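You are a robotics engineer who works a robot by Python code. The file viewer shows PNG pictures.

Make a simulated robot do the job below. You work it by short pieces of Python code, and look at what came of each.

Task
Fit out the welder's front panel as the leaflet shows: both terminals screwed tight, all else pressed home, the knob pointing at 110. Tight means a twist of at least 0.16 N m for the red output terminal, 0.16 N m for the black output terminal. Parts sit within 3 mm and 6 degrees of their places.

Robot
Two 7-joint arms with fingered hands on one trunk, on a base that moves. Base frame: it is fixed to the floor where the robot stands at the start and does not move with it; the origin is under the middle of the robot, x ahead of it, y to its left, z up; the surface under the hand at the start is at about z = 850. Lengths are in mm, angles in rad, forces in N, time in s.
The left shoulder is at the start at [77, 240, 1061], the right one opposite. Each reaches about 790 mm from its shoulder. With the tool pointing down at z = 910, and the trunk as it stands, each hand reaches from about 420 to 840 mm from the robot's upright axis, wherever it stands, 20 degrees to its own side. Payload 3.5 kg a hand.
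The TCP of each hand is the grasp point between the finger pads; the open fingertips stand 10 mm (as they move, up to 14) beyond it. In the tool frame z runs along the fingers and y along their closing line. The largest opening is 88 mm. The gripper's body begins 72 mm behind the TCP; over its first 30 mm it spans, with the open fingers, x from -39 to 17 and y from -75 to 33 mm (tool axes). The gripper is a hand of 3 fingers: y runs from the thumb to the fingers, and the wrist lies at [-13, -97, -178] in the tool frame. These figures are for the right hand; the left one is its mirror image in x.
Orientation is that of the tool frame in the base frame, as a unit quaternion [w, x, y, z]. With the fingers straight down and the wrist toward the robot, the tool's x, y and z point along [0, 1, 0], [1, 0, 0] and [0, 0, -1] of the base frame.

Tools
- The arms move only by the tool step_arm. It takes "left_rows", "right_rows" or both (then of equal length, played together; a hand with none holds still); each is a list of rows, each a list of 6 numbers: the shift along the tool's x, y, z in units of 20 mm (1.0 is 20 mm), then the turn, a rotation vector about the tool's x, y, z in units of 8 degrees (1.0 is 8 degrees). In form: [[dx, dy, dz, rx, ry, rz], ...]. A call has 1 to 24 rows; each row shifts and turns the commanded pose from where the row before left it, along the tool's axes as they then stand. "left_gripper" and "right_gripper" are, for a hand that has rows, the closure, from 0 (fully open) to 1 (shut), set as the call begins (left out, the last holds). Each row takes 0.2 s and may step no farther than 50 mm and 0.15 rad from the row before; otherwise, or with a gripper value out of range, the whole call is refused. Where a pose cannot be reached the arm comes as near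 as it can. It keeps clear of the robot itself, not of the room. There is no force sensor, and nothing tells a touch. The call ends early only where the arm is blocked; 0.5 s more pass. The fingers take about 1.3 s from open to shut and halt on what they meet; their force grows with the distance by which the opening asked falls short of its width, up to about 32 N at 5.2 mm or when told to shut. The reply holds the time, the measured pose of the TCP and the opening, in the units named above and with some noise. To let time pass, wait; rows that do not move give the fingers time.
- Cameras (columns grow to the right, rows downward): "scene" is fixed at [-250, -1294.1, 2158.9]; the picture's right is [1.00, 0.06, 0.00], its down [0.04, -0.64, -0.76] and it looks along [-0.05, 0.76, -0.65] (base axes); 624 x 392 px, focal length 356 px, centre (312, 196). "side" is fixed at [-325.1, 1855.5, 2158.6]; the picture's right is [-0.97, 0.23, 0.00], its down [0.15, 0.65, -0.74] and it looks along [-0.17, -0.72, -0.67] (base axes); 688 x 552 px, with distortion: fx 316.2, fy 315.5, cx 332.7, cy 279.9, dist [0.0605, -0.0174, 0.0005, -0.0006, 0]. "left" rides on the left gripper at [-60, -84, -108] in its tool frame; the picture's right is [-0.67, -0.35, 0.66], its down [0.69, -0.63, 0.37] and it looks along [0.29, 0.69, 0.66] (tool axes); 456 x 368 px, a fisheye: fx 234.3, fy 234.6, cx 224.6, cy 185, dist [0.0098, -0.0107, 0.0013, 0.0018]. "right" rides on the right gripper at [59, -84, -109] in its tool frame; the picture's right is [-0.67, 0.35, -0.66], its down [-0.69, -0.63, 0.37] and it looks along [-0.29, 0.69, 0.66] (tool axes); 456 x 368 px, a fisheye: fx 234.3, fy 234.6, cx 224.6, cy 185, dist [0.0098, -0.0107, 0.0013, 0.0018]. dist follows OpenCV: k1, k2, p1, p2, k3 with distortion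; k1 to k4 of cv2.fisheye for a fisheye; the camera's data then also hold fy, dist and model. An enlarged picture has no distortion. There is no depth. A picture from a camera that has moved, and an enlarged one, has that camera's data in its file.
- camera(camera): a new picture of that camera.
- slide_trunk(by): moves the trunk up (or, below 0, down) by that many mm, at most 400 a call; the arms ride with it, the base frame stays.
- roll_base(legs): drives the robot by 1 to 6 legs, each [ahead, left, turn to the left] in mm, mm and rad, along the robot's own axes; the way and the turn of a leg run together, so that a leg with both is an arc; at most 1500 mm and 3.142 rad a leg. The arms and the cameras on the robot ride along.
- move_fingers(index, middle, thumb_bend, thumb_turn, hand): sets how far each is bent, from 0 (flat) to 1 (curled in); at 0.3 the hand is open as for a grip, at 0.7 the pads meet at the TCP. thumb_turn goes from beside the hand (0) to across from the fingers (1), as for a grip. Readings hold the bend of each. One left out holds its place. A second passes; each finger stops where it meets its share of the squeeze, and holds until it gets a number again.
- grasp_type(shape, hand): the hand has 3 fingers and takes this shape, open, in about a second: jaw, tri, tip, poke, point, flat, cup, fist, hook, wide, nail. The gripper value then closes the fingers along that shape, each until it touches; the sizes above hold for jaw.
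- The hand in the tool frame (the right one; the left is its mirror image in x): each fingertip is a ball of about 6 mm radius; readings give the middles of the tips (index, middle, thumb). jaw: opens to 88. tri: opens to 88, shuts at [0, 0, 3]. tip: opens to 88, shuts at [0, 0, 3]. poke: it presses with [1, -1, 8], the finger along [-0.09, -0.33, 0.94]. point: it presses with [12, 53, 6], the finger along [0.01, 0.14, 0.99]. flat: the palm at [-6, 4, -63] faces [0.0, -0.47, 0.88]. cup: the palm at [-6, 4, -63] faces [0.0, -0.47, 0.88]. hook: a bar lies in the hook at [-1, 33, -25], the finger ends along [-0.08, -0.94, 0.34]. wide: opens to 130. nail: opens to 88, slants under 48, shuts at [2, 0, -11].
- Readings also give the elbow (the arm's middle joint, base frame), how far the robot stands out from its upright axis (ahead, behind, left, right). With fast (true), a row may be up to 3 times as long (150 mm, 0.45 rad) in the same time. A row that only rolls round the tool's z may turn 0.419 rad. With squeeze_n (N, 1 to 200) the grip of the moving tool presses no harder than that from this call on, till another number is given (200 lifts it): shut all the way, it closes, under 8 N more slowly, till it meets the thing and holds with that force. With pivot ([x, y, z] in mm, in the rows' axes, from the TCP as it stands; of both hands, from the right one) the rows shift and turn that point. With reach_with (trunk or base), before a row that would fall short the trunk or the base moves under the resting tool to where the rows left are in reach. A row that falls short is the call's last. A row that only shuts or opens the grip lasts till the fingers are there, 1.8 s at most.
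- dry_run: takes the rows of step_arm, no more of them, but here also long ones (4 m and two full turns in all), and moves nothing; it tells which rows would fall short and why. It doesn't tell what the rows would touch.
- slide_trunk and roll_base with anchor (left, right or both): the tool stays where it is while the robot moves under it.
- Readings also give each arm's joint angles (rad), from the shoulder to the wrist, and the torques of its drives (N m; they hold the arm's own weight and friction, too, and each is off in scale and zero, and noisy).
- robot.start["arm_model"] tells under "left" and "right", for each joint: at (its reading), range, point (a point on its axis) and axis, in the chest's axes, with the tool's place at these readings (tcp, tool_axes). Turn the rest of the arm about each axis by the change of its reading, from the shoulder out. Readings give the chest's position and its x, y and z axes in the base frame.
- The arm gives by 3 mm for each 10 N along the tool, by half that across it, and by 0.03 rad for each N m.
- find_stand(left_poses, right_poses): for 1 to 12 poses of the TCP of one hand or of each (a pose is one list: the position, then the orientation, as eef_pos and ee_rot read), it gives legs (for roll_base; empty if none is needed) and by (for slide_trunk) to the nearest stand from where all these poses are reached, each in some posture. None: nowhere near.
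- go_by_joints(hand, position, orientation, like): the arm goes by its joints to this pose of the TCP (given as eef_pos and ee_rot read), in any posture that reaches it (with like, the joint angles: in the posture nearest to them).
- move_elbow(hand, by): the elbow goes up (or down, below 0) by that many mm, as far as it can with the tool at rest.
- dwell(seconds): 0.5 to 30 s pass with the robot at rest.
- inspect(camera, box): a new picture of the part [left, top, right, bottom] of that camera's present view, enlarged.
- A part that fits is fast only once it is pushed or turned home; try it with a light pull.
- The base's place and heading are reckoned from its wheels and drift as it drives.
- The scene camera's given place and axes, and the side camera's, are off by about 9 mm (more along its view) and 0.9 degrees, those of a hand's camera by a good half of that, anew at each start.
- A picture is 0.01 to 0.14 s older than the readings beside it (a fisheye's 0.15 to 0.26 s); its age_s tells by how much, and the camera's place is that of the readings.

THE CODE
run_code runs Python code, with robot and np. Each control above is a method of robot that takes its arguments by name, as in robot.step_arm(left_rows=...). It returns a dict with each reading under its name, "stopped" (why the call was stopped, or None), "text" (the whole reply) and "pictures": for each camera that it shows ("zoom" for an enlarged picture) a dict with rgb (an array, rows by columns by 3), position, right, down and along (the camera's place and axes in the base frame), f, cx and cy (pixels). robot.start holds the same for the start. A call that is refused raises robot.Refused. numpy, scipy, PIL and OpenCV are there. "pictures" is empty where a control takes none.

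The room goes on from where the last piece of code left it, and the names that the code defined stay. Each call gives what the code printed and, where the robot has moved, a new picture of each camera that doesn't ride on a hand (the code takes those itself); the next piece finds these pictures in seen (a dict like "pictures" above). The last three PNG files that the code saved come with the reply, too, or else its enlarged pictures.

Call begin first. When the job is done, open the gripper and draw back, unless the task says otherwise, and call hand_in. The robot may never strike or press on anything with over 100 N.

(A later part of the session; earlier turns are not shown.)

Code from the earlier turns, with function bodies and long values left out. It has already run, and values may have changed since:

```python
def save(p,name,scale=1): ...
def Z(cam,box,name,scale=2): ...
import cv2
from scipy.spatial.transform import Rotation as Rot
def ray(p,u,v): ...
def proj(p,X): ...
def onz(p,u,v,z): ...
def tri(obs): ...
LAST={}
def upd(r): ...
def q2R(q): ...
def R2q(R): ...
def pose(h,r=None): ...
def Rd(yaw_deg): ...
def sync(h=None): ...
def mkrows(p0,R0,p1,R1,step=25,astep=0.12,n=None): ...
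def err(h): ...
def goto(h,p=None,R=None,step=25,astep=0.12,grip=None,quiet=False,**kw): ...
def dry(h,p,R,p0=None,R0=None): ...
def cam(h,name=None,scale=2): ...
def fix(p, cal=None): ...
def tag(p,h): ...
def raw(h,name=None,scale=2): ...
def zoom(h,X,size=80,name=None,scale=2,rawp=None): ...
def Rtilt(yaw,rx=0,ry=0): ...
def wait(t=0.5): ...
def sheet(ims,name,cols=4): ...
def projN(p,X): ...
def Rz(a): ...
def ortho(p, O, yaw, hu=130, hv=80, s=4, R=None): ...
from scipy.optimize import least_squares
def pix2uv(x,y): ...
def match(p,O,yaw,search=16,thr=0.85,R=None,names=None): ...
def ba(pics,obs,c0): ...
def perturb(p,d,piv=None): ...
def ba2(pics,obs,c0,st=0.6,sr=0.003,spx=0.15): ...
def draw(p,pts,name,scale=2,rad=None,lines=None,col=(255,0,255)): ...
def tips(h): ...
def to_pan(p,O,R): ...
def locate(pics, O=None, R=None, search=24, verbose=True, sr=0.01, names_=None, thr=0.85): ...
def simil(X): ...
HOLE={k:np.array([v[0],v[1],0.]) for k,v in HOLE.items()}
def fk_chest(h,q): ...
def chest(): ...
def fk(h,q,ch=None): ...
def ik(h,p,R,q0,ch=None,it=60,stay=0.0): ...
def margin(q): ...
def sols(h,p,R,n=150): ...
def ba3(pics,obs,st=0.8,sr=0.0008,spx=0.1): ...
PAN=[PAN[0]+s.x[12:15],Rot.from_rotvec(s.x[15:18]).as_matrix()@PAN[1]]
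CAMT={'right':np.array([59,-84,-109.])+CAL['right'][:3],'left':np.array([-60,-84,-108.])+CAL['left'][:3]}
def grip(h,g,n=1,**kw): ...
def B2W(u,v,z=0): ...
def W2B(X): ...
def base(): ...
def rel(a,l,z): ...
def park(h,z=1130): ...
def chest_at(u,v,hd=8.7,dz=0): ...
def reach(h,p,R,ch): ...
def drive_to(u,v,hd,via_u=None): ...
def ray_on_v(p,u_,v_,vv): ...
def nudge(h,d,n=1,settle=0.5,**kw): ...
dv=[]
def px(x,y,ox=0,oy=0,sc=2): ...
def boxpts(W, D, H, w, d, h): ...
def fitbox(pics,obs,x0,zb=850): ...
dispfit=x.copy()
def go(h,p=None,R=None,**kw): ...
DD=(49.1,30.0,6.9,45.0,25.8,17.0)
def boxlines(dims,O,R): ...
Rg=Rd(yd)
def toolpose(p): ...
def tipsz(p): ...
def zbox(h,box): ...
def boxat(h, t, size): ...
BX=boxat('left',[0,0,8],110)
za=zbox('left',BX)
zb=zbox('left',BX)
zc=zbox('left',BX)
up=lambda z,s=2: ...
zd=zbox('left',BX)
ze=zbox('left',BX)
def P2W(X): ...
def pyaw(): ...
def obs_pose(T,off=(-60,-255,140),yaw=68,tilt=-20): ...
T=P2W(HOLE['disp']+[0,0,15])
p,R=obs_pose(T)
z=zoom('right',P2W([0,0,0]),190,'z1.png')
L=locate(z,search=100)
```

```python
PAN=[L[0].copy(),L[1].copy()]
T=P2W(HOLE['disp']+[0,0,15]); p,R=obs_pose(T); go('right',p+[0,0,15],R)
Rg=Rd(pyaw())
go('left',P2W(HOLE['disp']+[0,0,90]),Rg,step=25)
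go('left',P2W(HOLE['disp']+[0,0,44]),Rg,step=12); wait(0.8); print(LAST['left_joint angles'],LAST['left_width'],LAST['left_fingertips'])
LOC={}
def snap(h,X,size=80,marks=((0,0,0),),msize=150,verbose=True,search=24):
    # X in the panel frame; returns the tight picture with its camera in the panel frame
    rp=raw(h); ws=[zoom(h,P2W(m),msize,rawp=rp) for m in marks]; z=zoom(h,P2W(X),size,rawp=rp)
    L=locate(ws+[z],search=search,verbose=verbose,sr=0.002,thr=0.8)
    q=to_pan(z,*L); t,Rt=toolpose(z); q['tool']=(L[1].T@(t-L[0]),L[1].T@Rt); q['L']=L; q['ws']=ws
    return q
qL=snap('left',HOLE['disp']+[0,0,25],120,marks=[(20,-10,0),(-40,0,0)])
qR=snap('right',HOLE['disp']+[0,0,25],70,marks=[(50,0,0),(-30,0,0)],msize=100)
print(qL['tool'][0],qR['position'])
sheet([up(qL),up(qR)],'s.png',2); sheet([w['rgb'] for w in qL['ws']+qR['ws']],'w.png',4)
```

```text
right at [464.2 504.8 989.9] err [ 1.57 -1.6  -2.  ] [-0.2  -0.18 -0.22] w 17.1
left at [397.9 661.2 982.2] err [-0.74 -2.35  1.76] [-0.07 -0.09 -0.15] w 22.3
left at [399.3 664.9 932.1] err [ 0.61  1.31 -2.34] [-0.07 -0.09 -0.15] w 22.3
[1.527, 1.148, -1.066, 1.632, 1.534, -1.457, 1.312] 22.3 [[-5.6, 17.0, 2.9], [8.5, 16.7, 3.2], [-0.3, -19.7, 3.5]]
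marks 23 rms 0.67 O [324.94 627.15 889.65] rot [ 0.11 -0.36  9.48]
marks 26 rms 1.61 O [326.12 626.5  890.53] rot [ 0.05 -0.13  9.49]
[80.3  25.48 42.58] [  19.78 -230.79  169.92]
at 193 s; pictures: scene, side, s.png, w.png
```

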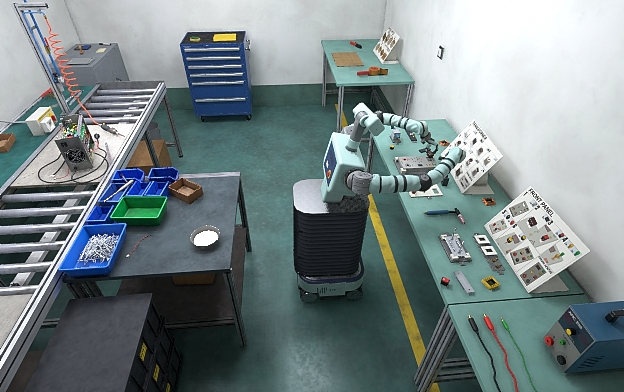

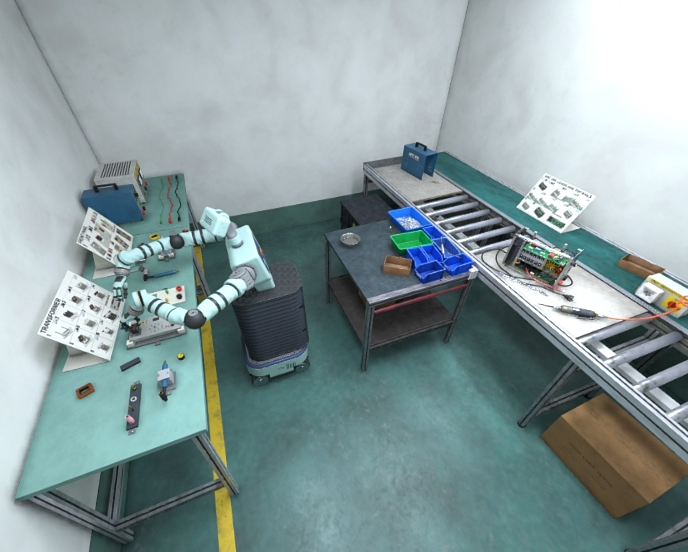

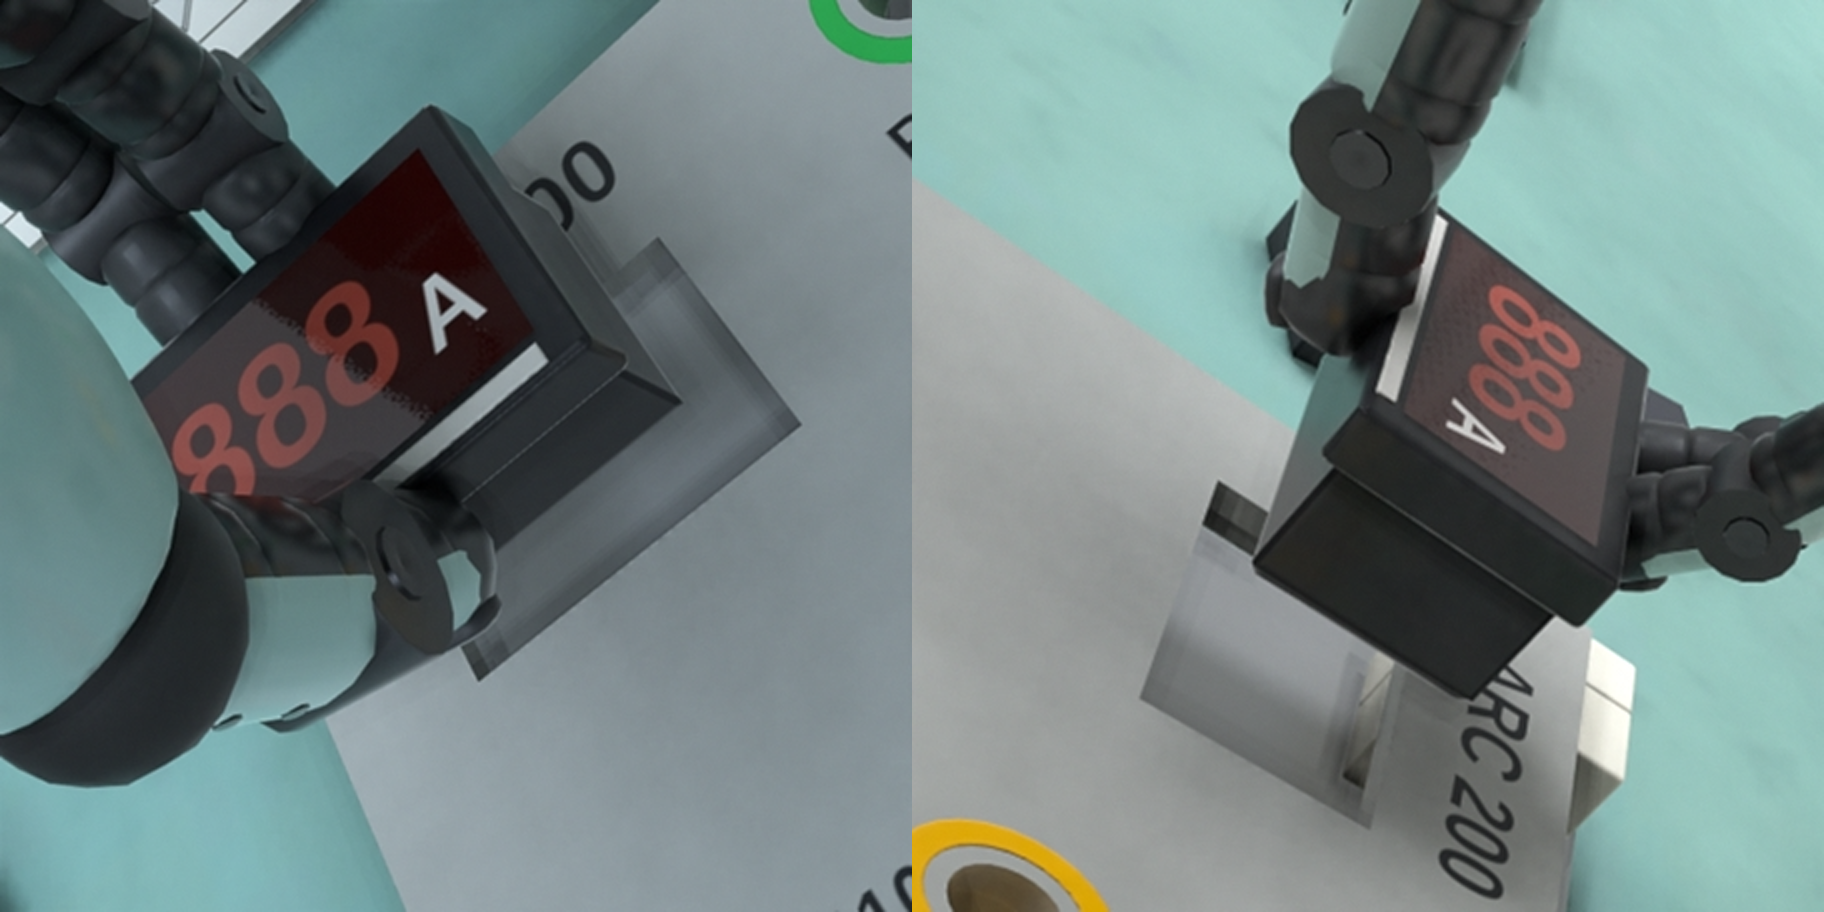

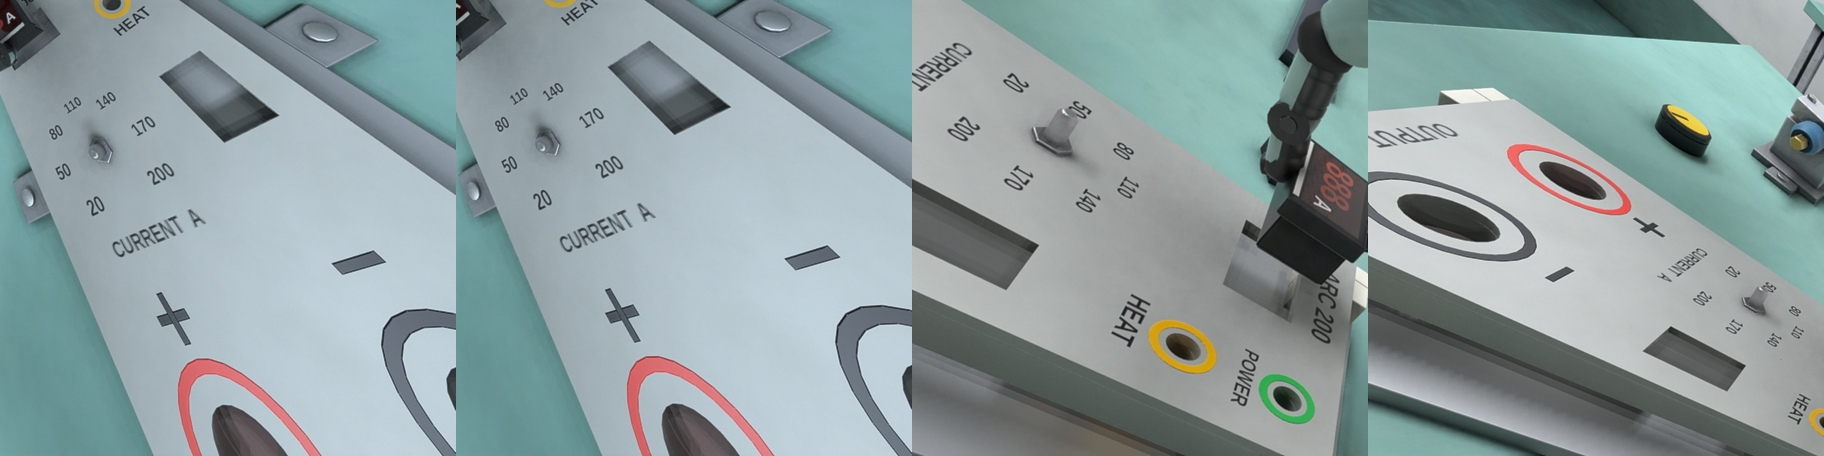

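```python
def rect(c,du,dv,z=0): return [np.array([c[0]+a*du/2,c[1]+b*dv/2,z]) for a,b in ((1,1),(1,-1),(-1,-1),(-1,1),(1,1))]
for q,pts in ((qL,[px(801,425),px(658,238),px(480,681)]),(qR,[px(1218,481,912),px(1140,697,912),px(1369,829,912)])):
    print([onz(q,*u,0)[:2]-HOLE['disp'][:2] for u in pts])
oL=dict(fr=px(431,104),nr=px(584,343),bnr=px(627,361),Bnr=px(682,402),Bfr=px(552,217),bfr=px(470,128))
oR={k:px(*v,912) for k,v in dict(nr=(1366,400),fr=(1618,580),fl=(1648,370),nl=(1440,209),bnr=(1323,455),bfr=(1577,628),Bnr=(1254,566),Bfr=(1472,699)).items()}
def fitpose(pics,obs,dims,x0,free=True,sd=0.3):
    def res(x):
        M=boxpts(*(np.array(dims)+x[6:])); R=Rot.from_rotvec(np.radians(x[3:6])).as_matrix()
        out=[(projN(p,np.array([M[k] for k in o])@R.T+x[:3])-np.array(list(o.values()))).ravel()/0.8 for p,o in zip(pics,obs)]
        return np.concatenate(out+[x[6:]/(sd if free else 1e-3)])
    s=least_squares(res,np.r_[x0,np.zeros(6)]); print('rms',np.sqrt(np.mean(s.fun**2)),'dims',np.array(dims)+s.x[6:]); return s.x[:6],np.array(dims)+s.x[6:]
x,dims=fitpose([qL,qR],[oL,oR],DD,np.r_[HOLE['disp']+[0,0,36],0,0,0]); print(x[:3]-HOLE['disp'],x[3:])
Rx=lambda x:Rot.from_rotvec(np.radians(x[3:6])).as_matrix()
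sheet([draw(q,[],None,lines=boxlines(dims,x[:3],Rx(x))+[rect(HOLE['disp'],26.8,45.8)]) for q in (qL,qR)],'s.png',2)
```

```text
[array([-13.67, -22.85]), array([ 12.87, -22.83]), array([-13.8 ,  22.53])]
[array([-13.21,  22.23]), array([-13.19, -23.06]), array([ 13.55, -23.27])]
rms 1.863344554075912 dims [49.36 29.56  7.42 44.53 25.34 17.14]
[ 0.84  3.41 35.9 ] [-0.11 -0.06 -1.57]
at 193 s; pictures: s.png
```

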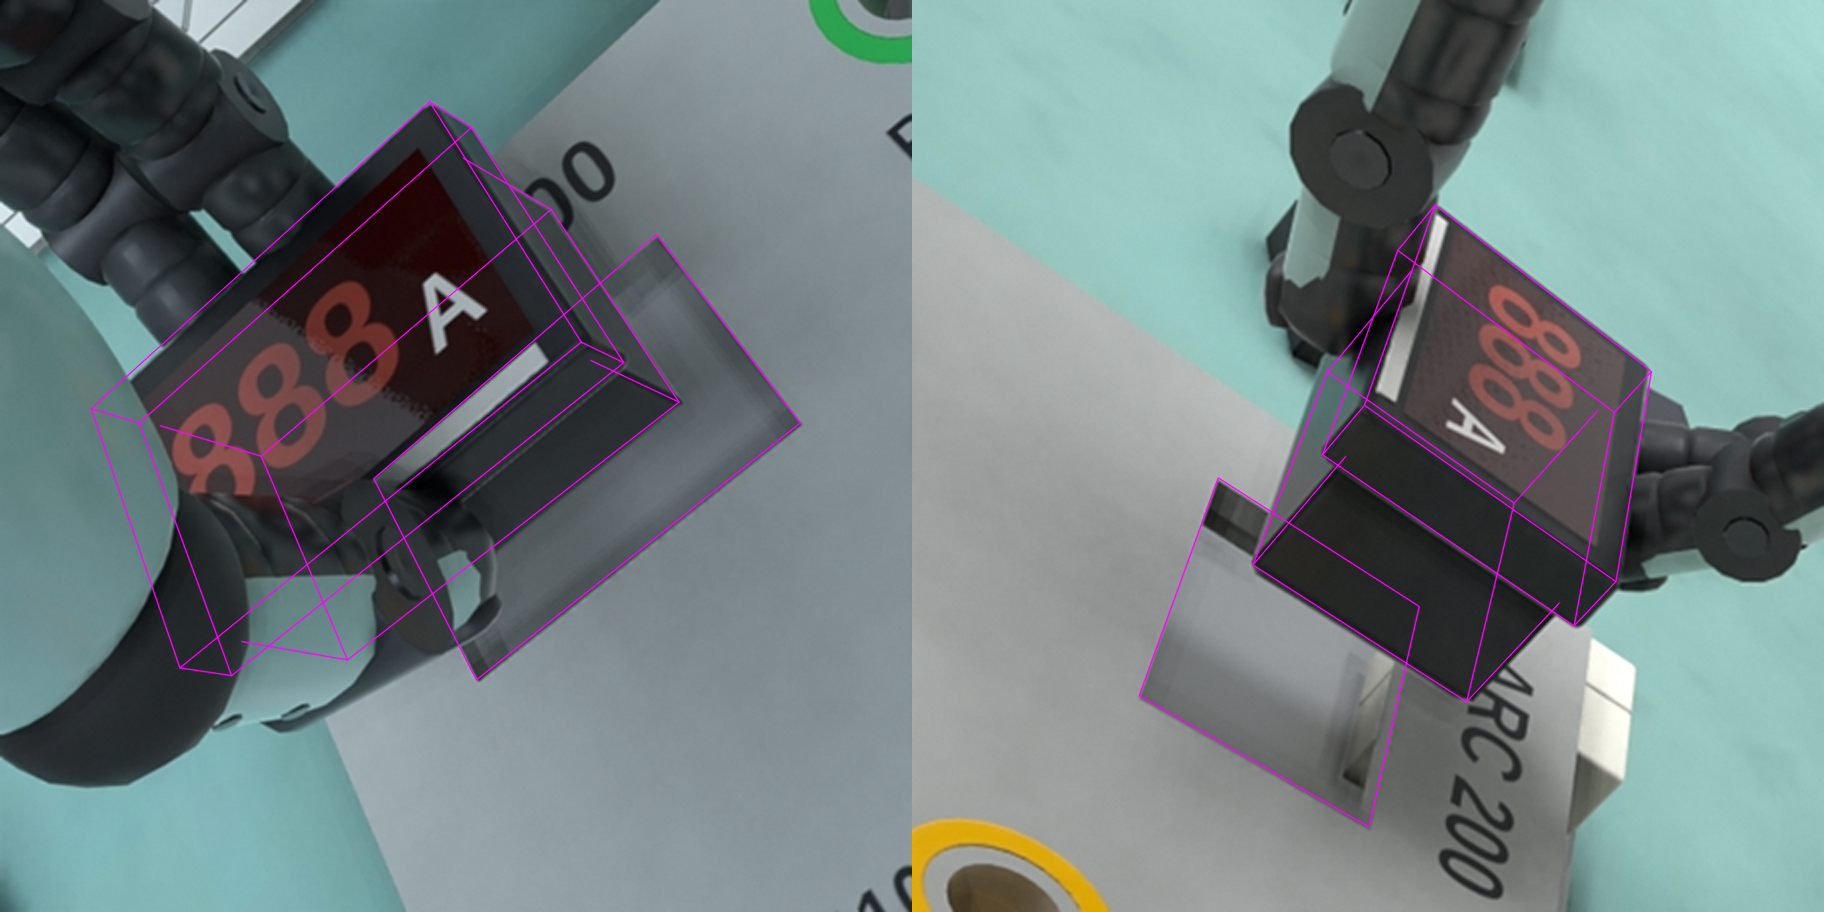

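```python
from scipy.ndimage import map_coordinates
class BoxModel:
    def __init__(s,dims,extra=()):
        W,D,H,w,d,h=dims; s.dims=dims
        s.boxes=[(np.array([-D/2,-W/2,0]),np.array([D/2,W/2,H])),(np.array([-d/2,-w/2,-h]),np.array([d/2,w/2,0]))]; s.extra=list(extra)
    def inside(s,X,m=0.12):
        out=np.zeros(X.shape[:-1],bool)
        for lo,hi in s.boxes+s.extra: out|=np.all((X>lo+m)&(X<hi-m),-1)
        return out
    def edges(s,c):
        P=[];T=[]
        for bi,(lo,hi) in enumerate(s.boxes):
            for ax in range(3):
                o=[a for a in range(3) if a!=ax]
                for a in (lo,hi):
                    for b in (lo,hi):
                        if bi==1 and ax!=2 and b is hi: continue
                        t=np.arange(lo[ax]+1,hi[ax]-0.9,0.7); X=np.zeros((len(t),3)); X[:,ax]=t; X[:,o[0]]=a[o[0]]; X[:,o[1]]=b[o[1]]
                        P.append(X); T.append(np.tile(np.eye(3)[ax],(len(t),1)))
        return np.vstack(P),np.vstack(T)
class RevModel:
    def __init__(s,prof,rings=None,sides=None):
        s.prof=np.array(prof,float)  # (r,z) from bottom to top
        s.rings=[tuple(p) for p in prof] if rings is None else rings
        s.sides=list(range(len(prof)-1)) if sides is None else sides
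    def inside(s,X,m=0.1):
        z=X[...,2]; zz=s.prof[:,1]+np.arange(len(s.prof))*1e-6
        return (z>zz[0]+m)&(z<zz[-1]-m)&(np.hypot(X[...,0],X[...,1])<np.minimum(np.interp(z-m,zz,s.prof[:,0]),np.interp(z+m,zz,s.prof[:,0]))-m)
    def edges(s,c):
        P=[];T=[]
        for r,z in s.rings:
            a=np.linspace(0,2*np.pi,int(max(24,2*np.pi*r/0.6)),endpoint=False)
            P.append(np.c_[r*np.cos(a),r*np.sin(a),z+0*a]); T.append(np.c_[-np.sin(a),np.cos(a),0*a])
        az=np.arctan2(c[1],c[0]); rho=np.hypot(c[0],c[1])
        for i in s.sides:
            (r0,z0),(r1,z1)=s.prof[i],s.prof[i+1]
            if z1-z0<1.5: continue
            k=(r1-r0)/(z1-z0); q=(r0+k*(c[2]-z0))/rho
            if abs(q)>=1: continue
            for sg in (1,-1):
                a=az+sg*np.arccos(q); z=np.arange(z0+0.4,z1-0.3,0.4); r=r0+k*(z-z0)
                P.append(np.c_[r*np.cos(a),r*np.sin(a),z]); t=np.array([k*np.cos(a),k*np.sin(a),1]); T.append(np.tile(t/np.linalg.norm(t),(len(z),1)))
        return np.vstack(P),np.vstack(T)
def visible(model,q,x,zmin=None):
    R=Rx(x); c=R.T@(q['position']-x[:3]); P,T=model.edges(c)
    d=c-P; d/=np.linalg.norm(d,axis=1)[:,None]; ts=np.r_[np.arange(0.3,6,0.3),np.arange(6,60,0.8)]
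    ok=~model.inside(P[:,None]+d[:,None]*ts[None,:,None]).any(1)
    if zmin is not None: ok&=(P@R.T+x[:3])[:,2]>zmin
    return P[ok],T[ok]
def grads(q):
    if 'g' not in q:
        I=np.log(cv2.GaussianBlur(q['rgb'].astype(np.float32),(0,0),0.7)+25)
        q['g']=(cv2.Sobel(I,cv2.CV_32F,1,0,ksize=3)/8,cv2.Sobel(I,cv2.CV_32F,0,1,ksize=3)/8,I)
    return q['g']
def findedges(model,q,x,r,zmin,thr=0.03):
    P,T=visible(model,q,x,zmin); R=Rx(x); X=P@R.T+x[:3]; u=projN(q,X); t=projN(q,X+0.2*T@R.T)-u; t/=np.linalg.norm(t,axis=1)[:,None]; n=np.c_[-t[:,1],t[:,0]]
    H,W=q['rgb'].shape[:2]; ok=(u[:,0]>r+2)&(u[:,0]<W-r-3)&(u[:,1]>r+2)&(u[:,1]<H-r-3); P,u,t,n=P[ok],u[ok],t[ok],n[ok]
    ss=np.arange(-r,r+0.01,0.25); U=u[:,None]+n[:,None]*ss[None,:,None]; gx,gy,I=grads(q)
    f=lambda G:np.stack([map_coordinates(G[...,c],[U[...,1],U[...,0]],order=1) for c in range(3)],-1)
    Gx,Gy=f(gx),f(gy); gn=np.linalg.norm(Gx*n[:,None,None,0]+Gy*n[:,None,None,1],axis=-1); gt=np.linalg.norm(Gx*t[:,None,None,0]+Gy*t[:,None,None,1],axis=-1)
    sc=gn*np.exp(-0.5*(ss/(0.8*r))**2)*(gt<0.45*gn); k=sc.argmax(1); i=np.arange(len(k))
    for _ in range(3):
        kk=np.clip(k,1,len(ss)-2); k=kk+np.argmax(np.stack([gn[i,kk-1],gn[i,kk],gn[i,kk+1]]),0)-1
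    ok=(gn[i,k]>thr)&(k>0)&(k<len(ss)-1)&(sc[i,k]>0)
    return P[ok],(u+n*ss[k][:,None])[ok],n[ok],np.minimum(gn[i,k][ok]/0.12,1)
def track(model,pics,x0,rs=(8,5,3,2),zmin=0.3,sig=(3,3,3,3,3,3),verbose=True):
    x=np.array(x0,float); x0=x.copy(); sig=np.array(sig,float)
    for r in rs:
        E=[findedges(model,q,x,r,zmin) for q in pics]
        def res(y):
            R=Rx(y); return np.concatenate([((projN(q,P@R.T+y[:3])-u)*n).sum(1)*w for q,(P,u,n,w) in zip(pics,E)]+[(y-x0)/sig])
        s=least_squares(res,x,loss='cauchy',f_scale=max(0.6,r/4)); x=s.x
    if verbose: print('pts',[len(e[0]) for e in E],'med px',round(float(np.median(np.abs(s.fun[:-6]))),2))
    return x
def show(model,q,x,lines=(),zmin=0,scale=2,col=(255,0,255)):
    im=draw(q,[],None,lines=list(lines),scale=scale,col=(0,255,255)); P,T=visible(model,q,x,zmin)
    for u in (projN(q,P@Rx(x).T+x[:3])+0.5)*scale-0.5: cv2.circle(im,(int(round(u[0]*16)),int(round(u[1]*16))),14,col,-1,cv2.LINE_AA,4)
    return im
MD=BoxModel((49.4,29.8,7.2,44.8,25.6,17.1))
x=track(MD,[qL,qR],x); print(x[:3]-HOLE['disp'],x[3:])
def inhand(q,x): t,R=q['tool']; return R.T@(x[:3]-t),R.T@Rx(x)
def predict(q,ih): t,R=q['tool']; return np.r_[t+R@ih[0],np.degrees(Rot.from_matrix(R@ih[1]).as_rotvec())]
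def move_part(h,q,x,xt,n=None,step=4,gain=1.0,settle=0.6,**kw):
    # move the hand so that the part goes from pose x to pose xt (panel frame); q tells where the tool is
    t,R=q['tool']; W=Rot.from_rotvec(gain*Rot.from_matrix(Rx(xt)@Rx(x).T).as_rotvec()).as_matrix()
    t1=x[:3]+gain*(np.array(xt[:3])-x[:3])+W@(t-x[:3]); R1=W@R
    rows=mkrows(t,R,t1,R1,step=step,astep=0.05,n=n)
    r=upd(robot.step_arm(**{h+'_rows':rows},**kw))
    if settle: wait(settle)
    sync(h); return r
IH=inhand(qL,x); print('in hand',IH[0])
move_part('left',qL,x,np.r_[HOLE['disp']+[0,0,17.1+5],0,0,0])
def look(model,hole,zc,lines,sizeL=120,sizeR=70,mL=((20,-10,0),(75,-35,0)),mR=((50,0,0),(-30,0,0)),rs=(8,5,3,2),sig=(3,3,3,3,3,3),name='s.png',zmin=0.3,x0=None):
    global qL,qR,x,IH
    qL=snap('left',hole+[0,0,zc],sizeL,marks=mL,msize=120,verbose=False); qR=snap('right',hole+[0,0,zc],sizeR,marks=mR,msize=100,verbose=False)
    xp=predict(qL,IH) if x0 is None else x0; x=track(model,[qL,qR],xp,rs=rs,sig=sig,zmin=zmin)
    print('rigid guess',xp[:3]-hole,xp[3:],'| fit',x[:3]-hole,x[3:],'| tool',qL['tool'][0]-hole,'w',LAST['left_width'])
    IH=inhand(qL,x)
    if name: sheet([show(model,q,x,lines) for q in (qL,qR)],name,2)
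LD=[rect(HOLE['disp'],26.7,45.5)]
look(MD,HOLE['disp'],15,LD)
```

```text
pts [241, 321] med px 0.44
[ 0.75  3.32 35.88] [1.2  1.41 0.09]
in hand [-0.14 -1.53  6.7 ]
pts [259, 336] med px 0.42
rigid guess [ 0.48  0.77 21.65] [-0.08  0.06  0.49] | fit [ 0.54  0.78 21.44] [-0.04  0.12  0.62] | tool [ 1.87  1.08 28.37] w 22.3
at 194 s; pictures: scene, side, s.png
```

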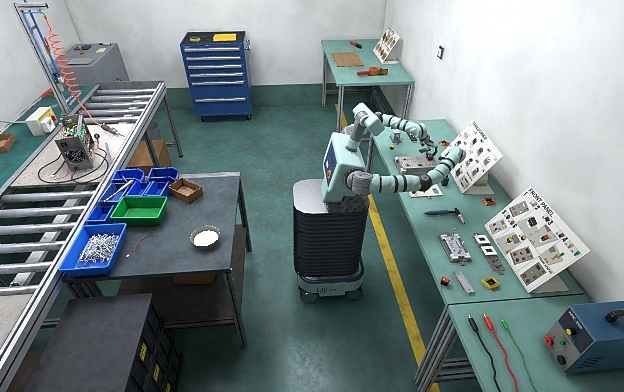

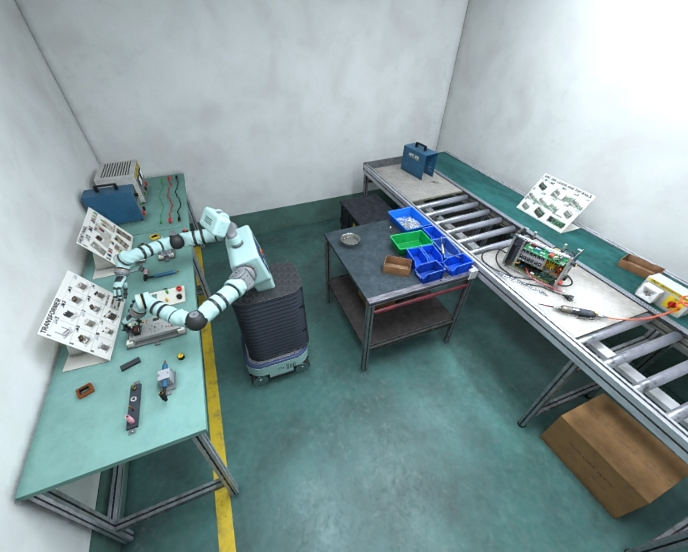

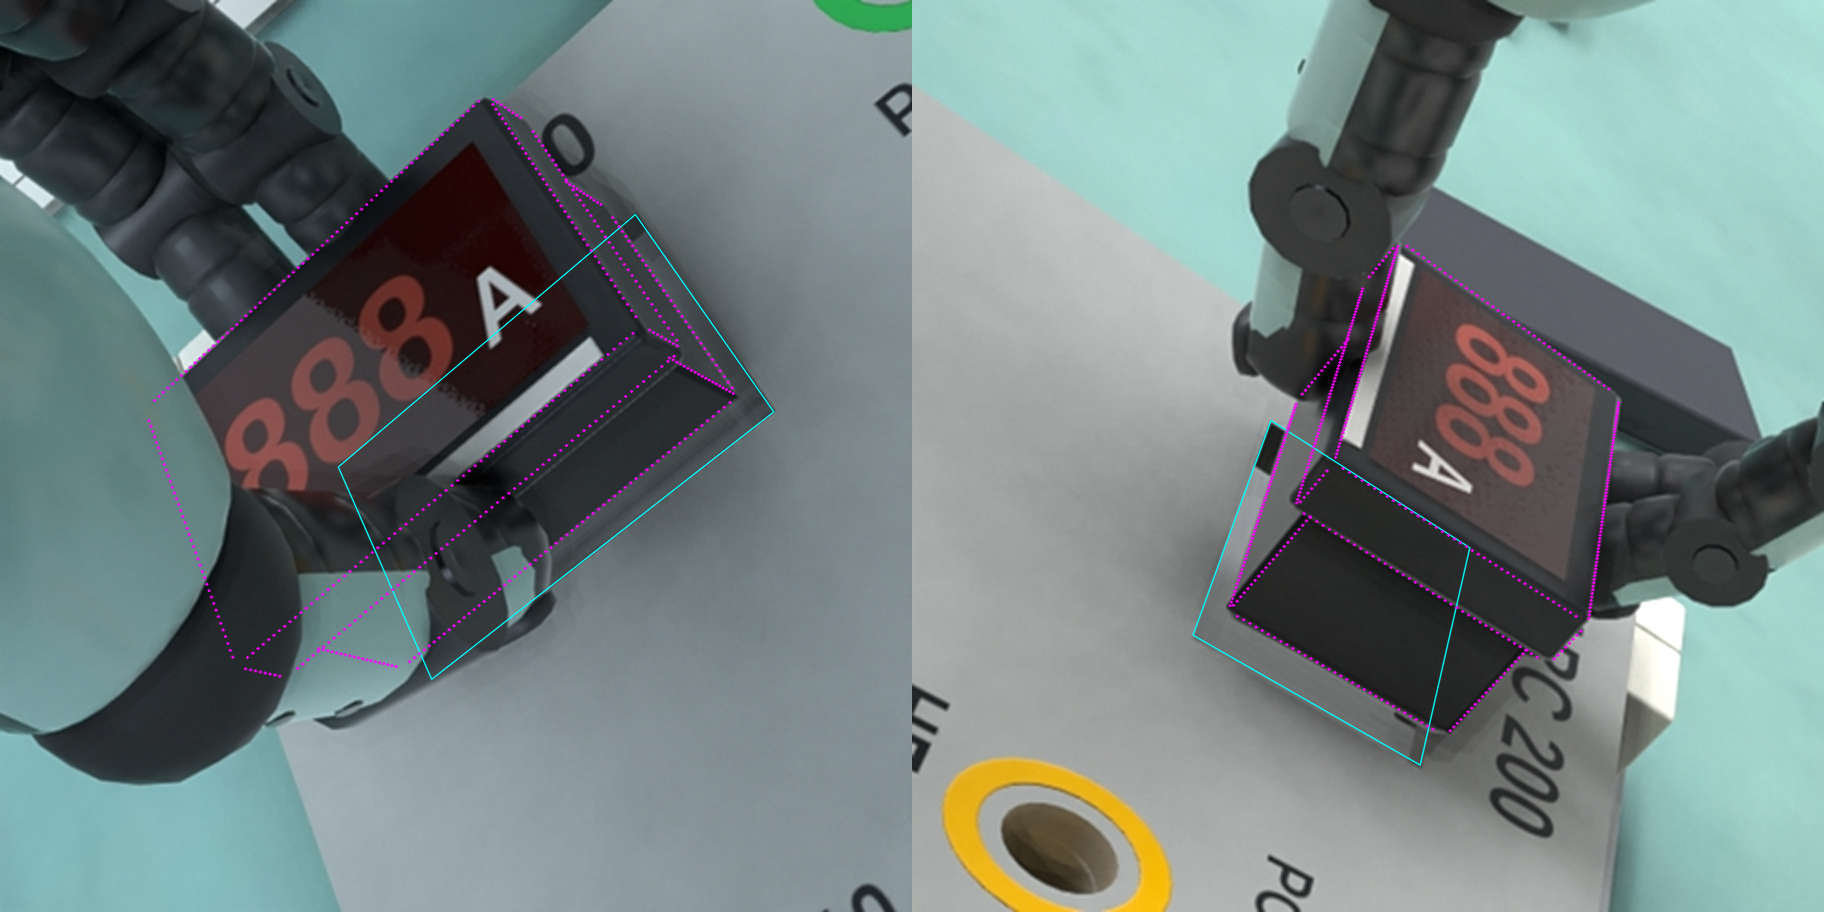

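```python
Od3=dispfit[:3]+dispfit[16:19]
TD=ortho(dv[2],Od3+[0,0,dispfit[6]],dispfit[3],hu=20,hv=30,s=10)
ims=[TD]+[ortho(q,x[:3]+Rx(x)@[0,0,7.2],0,hu=20,hv=30,s=10,R=Rx(x)) for q in (qL,qR)]
for im in ims:
    cv2.rectangle(im,(300-245,200-150),(300+245,200+150),(255,0,255),1)
sheet(ims,'s.png',3)
TD=ortho(dv[2],Od3+[0,0,dispfit[6]],dispfit[3],hu=20,hv=30,s=10)
```

```text
at 194 s; pictures: s.png
```

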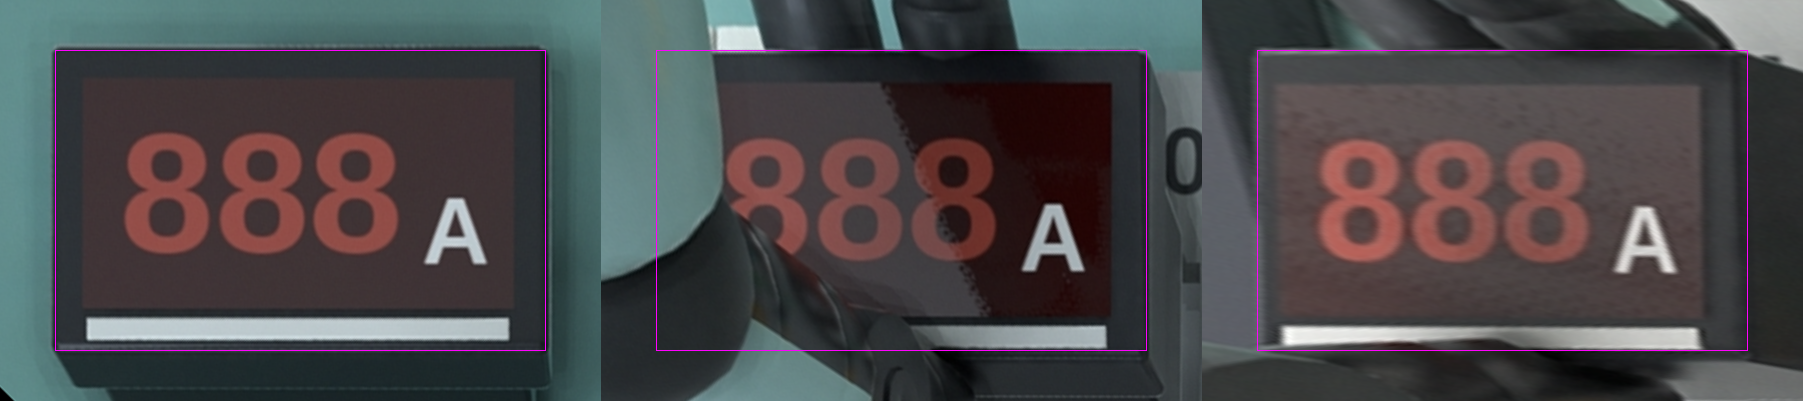

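```python
def match2(q,x,TP,feats,H,hu,hv,s,search=14,thr=0.75):
    R=Rx(x); O=x[:3]+R@[0,0,H]; im=ortho(q,O,0,hu=hu,hv=hv,s=s,R=R).astype(np.float32); out=[]
    for (cx,cy,a,b,mode) in feats:
        ch={'r':lambda I:I[...,0]-0.9*I[...,1],'g':lambda I:I[...,1]}[mode]
        Tm=np.ascontiguousarray(ch(TP[cy-b:cy+b+1,cx-a:cx+a+1].astype(np.float32))); x0,y0=max(0,cx-a-search),max(0,cy-b-search)
        C=cv2.matchTemplate(np.ascontiguousarray(ch(im[y0:cy+b+search+1,x0:cx+a+search+1])),Tm,cv2.TM_CCOEFF_NORMED)
        j,i=np.unravel_index(C.argmax(),C.shape)
        if C[j,i]<thr or min(i,j)==0 or j==C.shape[0]-1 or i==C.shape[1]-1: continue
        dx=0.5*(C[j,i-1]-C[j,i+1])/(C[j,i-1]-2*C[j,i]+C[j,i+1]); dy=0.5*(C[j-1,i]-C[j+1,i])/(C[j-1,i]-2*C[j,i]+C[j+1,i])
        out.append((np.array([hu-cy/s,hv-cx/s,H]),projN(q,O+R@np.array([hu-(y0+j+dy+b)/s,hv-(x0+i+dx+a)/s,0]))))
    return out
FD=[(166,162,44,32,'r'),(166,222,44,34,'r'),(262,162,44,32,'r'),(262,222,44,34,'r'),(357,162,44,32,'r'),(357,222,44,34,'r'),(455,232,36,38,'g'),(500,322,24,16,'g'),(96,322,24,16,'g'),(508,84,18,16,'r'),(90,84,18,16,'r')]
def markpose(pics,x,TP=None,feats=None,H=7.2,hu=20,hv=30,s=10):
    TP=TD if TP is None else TP; feats=feats or FD
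    for it in range(2):
        Ms=[match2(q,x,TP,feats,H,hu,hv,s,search=14 if it==0 else 8) for q in pics]
        def res(y):
            out=[]
            for k,(q,M) in enumerate(zip(pics,Ms)):
                d=y[7+3*k:10+3*k]
                if M: out.append((projN(q,(np.array([m[0] for m in M])*[y[6],y[6],1])@Rx(y).T+y[:3]+d)-np.array([m[1] for m in M])).ravel()/0.3)
                out.append(d/0.2)
            return np.concatenate(out+[[(y[6]-1)/0.01]])
        s_=least_squares(res,np.r_[x,1,np.zeros(3*len(pics))],loss='soft_l1'); x=s_.x[:6]
    print('marks',[len(M) for M in Ms],'rms',round(float(np.sqrt(np.mean(s_.fun**2))),2),'scale',round(s_.x[6],4),'offs',s_.x[7:],'sig rot',np.sqrt(np.diag(np.linalg.inv(s_.jac.T@s_.jac)))[3:6])
    return x
xm=markpose([qL,qR],x); print(xm[:3]-HOLE['disp'],xm[3:])
x2=track(MD,[qL,qR],xm,sig=(3,3,3,.01,.01,.01),rs=(5,3,2)); print(x2[:3]-HOLE['disp'],x2[3:])
sheet([show(MD,q,x2,LD) for q in (qL,qR)],'s.png',2)
```

```text
marks [8, 11] rms 0.41 scale 0.9967 offs [ 0.02 -0.01 -0.02 -0.02  0.01  0.02] sig rot [0.12 0.17 0.07]
[-0.4   0.76 22.  ] [-0.57 -0.63  0.23]
pts [262, 318] med px 0.51
[ 0.47  0.72 21.32] [-0.57 -0.63  0.23]
at 194 s; pictures: s.png
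```

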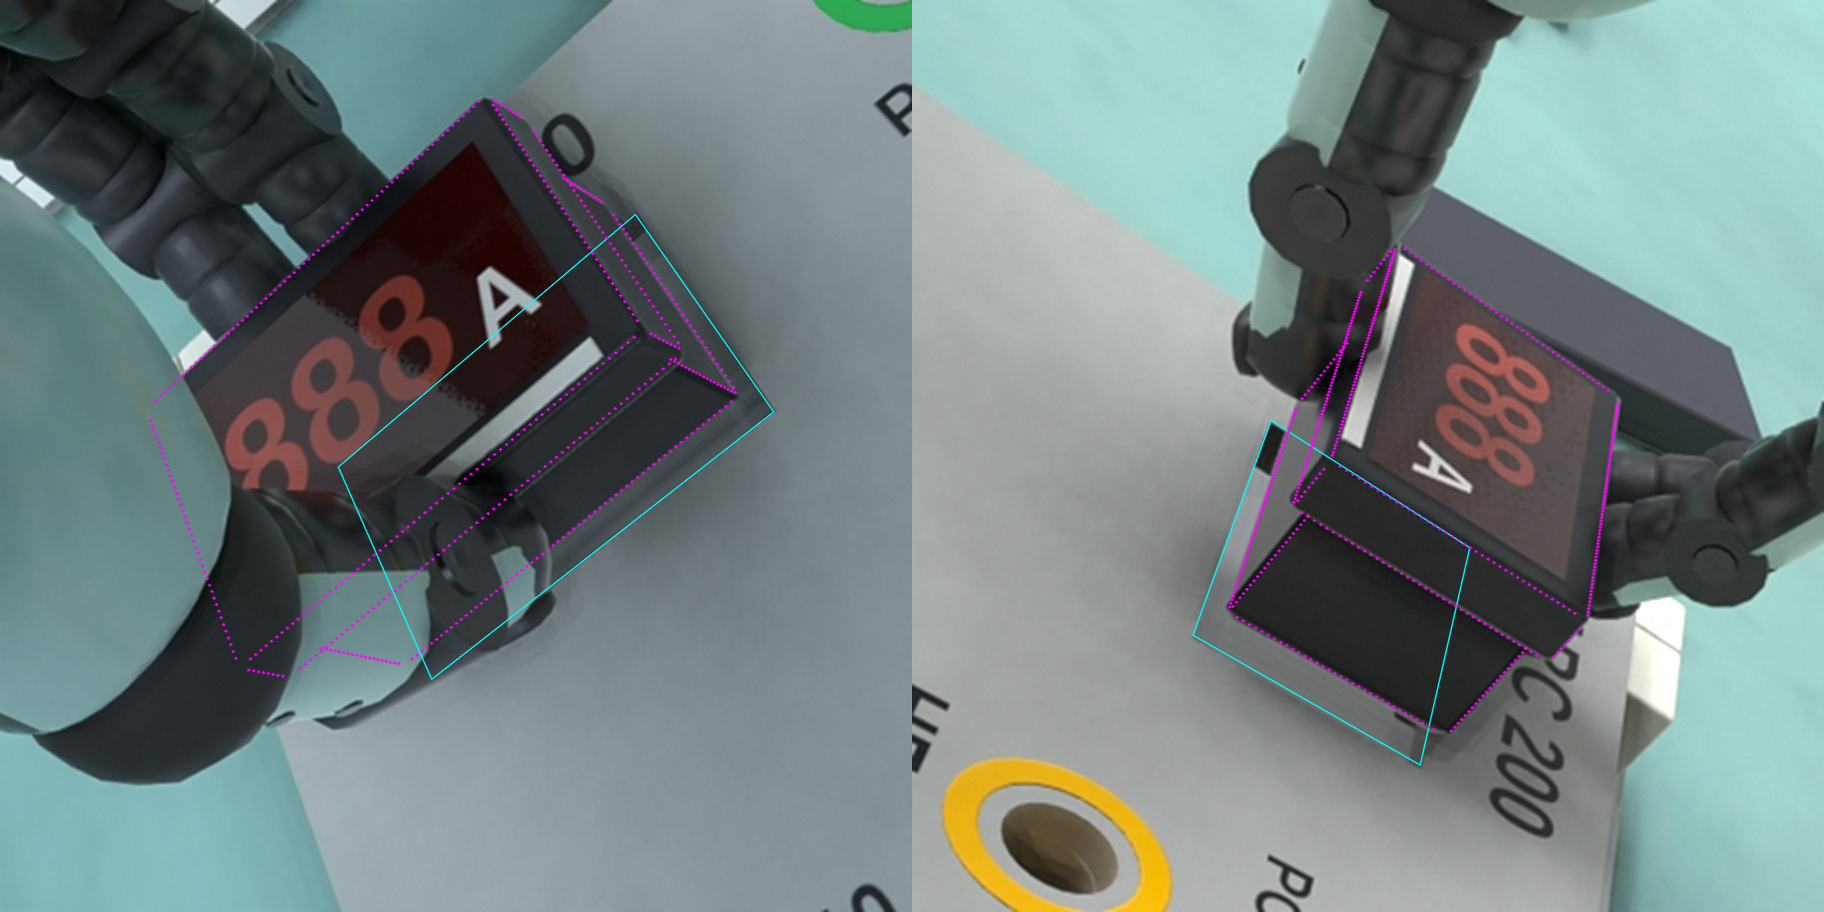

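```python
def lookD(zc=12):
    global x,IH
    look(MD,HOLE['disp'],zc,LD,name=None,sig=(3,3,3,.01,.01,.01),rs=(5,3,2))
    xm=markpose([qL,qR],x-np.r_[0.8,0,-0.6,0,0,0]); x=track(MD,[qL,qR],np.r_[x[:3],xm[3:]],sig=(3,3,3,.01,.01,.01),rs=(4,3,2)); IH=inhand(qL,x)
    print('pose',x[:3]-HOLE['disp'],x[3:],'marks',xm[:3]-HOLE['disp'],'in hand',IH[0],'tq',LAST['left_joint torques'])
    sheet([show(MD,q,x,LD) for q in (qL,qR)],'s.png',2)
x=x2; IH=inhand(qL,x)
move_part('left',qL,x,np.r_[HOLE['disp']+[0,0,17.1+1.8],0,0,0],n=2)
lookD()
```

```text
pts [268, 319] med px 0.45
rigid guess [-0.5  -0.   19.45] [ 0.37 -0.11 -0.28] | fit [-0.3  -0.01 19.34] [ 0.37  0.74 -0.27] | tool [ 0.98  0.23 26.49] w 22.3
marks [8, 11] rms 0.35 scale 0.999 offs [ 0.01 -0.01 -0.07 -0.01  0.01  0.07] sig rot [0.11 0.17 0.06]
pts [275, 294] med px 0.47
pose [-0.42 -0.01 19.32] [ 0.35 -0.1  -0.27] marks [-1.26  0.09 20.06] in hand [-0.19 -1.48  7.15] tq [12.3, 5.38, 6.68, 0.09, -0.33, 0.15, -0.03]
at 196 s; pictures: scene, side, s.png
```

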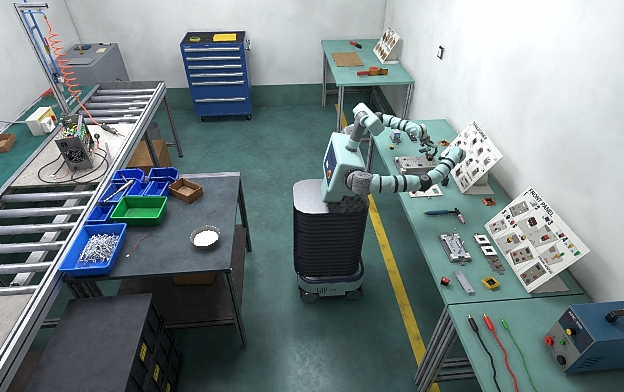

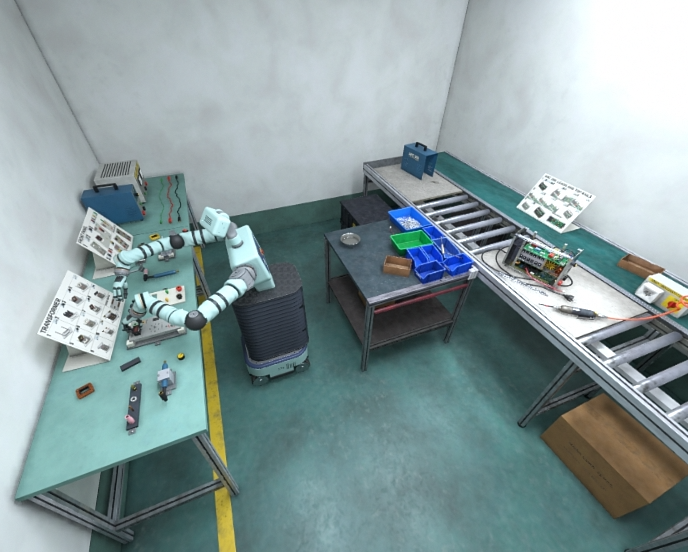

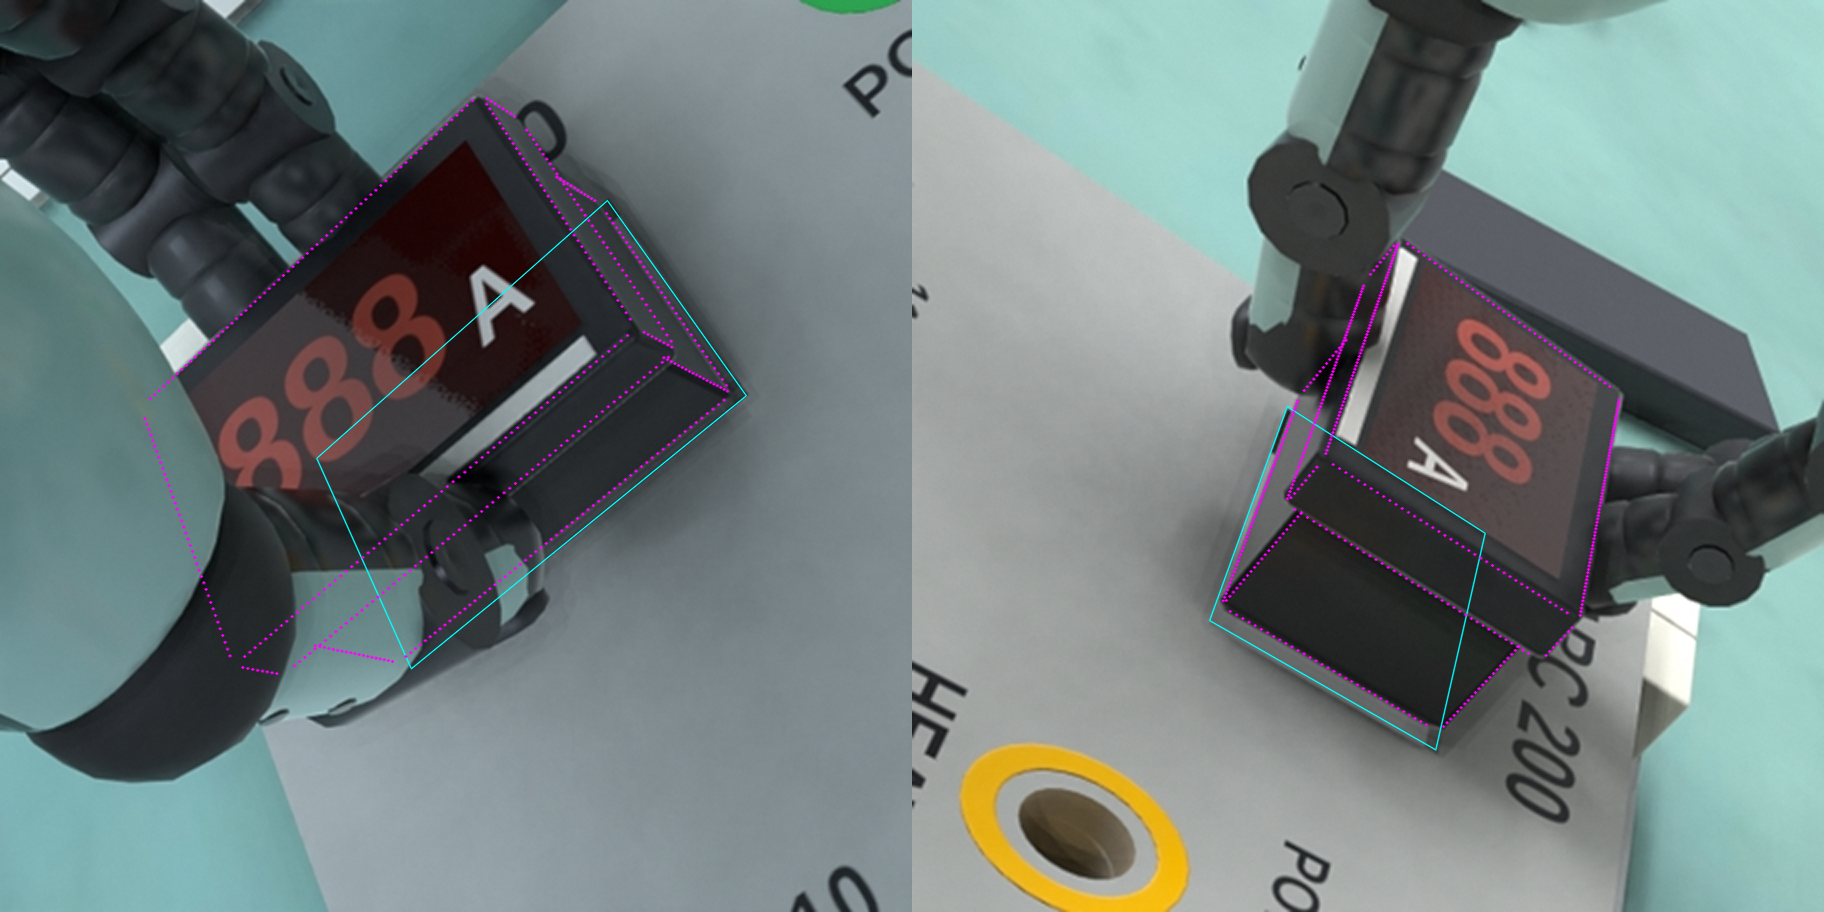

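```python
move_part('left',qL,x,np.r_[HOLE['disp']+[0,0,14.3],0,0,0],n=4,gain=1.0)
lookD()
```

```text
pts [174, 215] med px 0.5
rigid guess [ 0.29 -0.12 13.4 ] [-0.29 -0.   -0.22] | fit [ 0.39 -0.1  13.36] [-0.29  0.   -0.22] | tool [ 1.7   0.21 20.56] w 22.3
marks [8, 11] rms 0.39 scale 0.9996 offs [ 0.03 -0.01 -0.11 -0.03  0.01  0.11] sig rot [0.11 0.18 0.07]
pts [176, 211] med px 0.46
pose [ 0.39 -0.09 13.37] [-0.24 -0.   -0.21] marks [-0.52  0.05 14.08] in hand [-0.16 -1.38  7.18] tq [12.43, 5.45, 6.63, 0.19, -0.34, 0.15, -0.05]
at 197 s; pictures: scene, side, s.png
```

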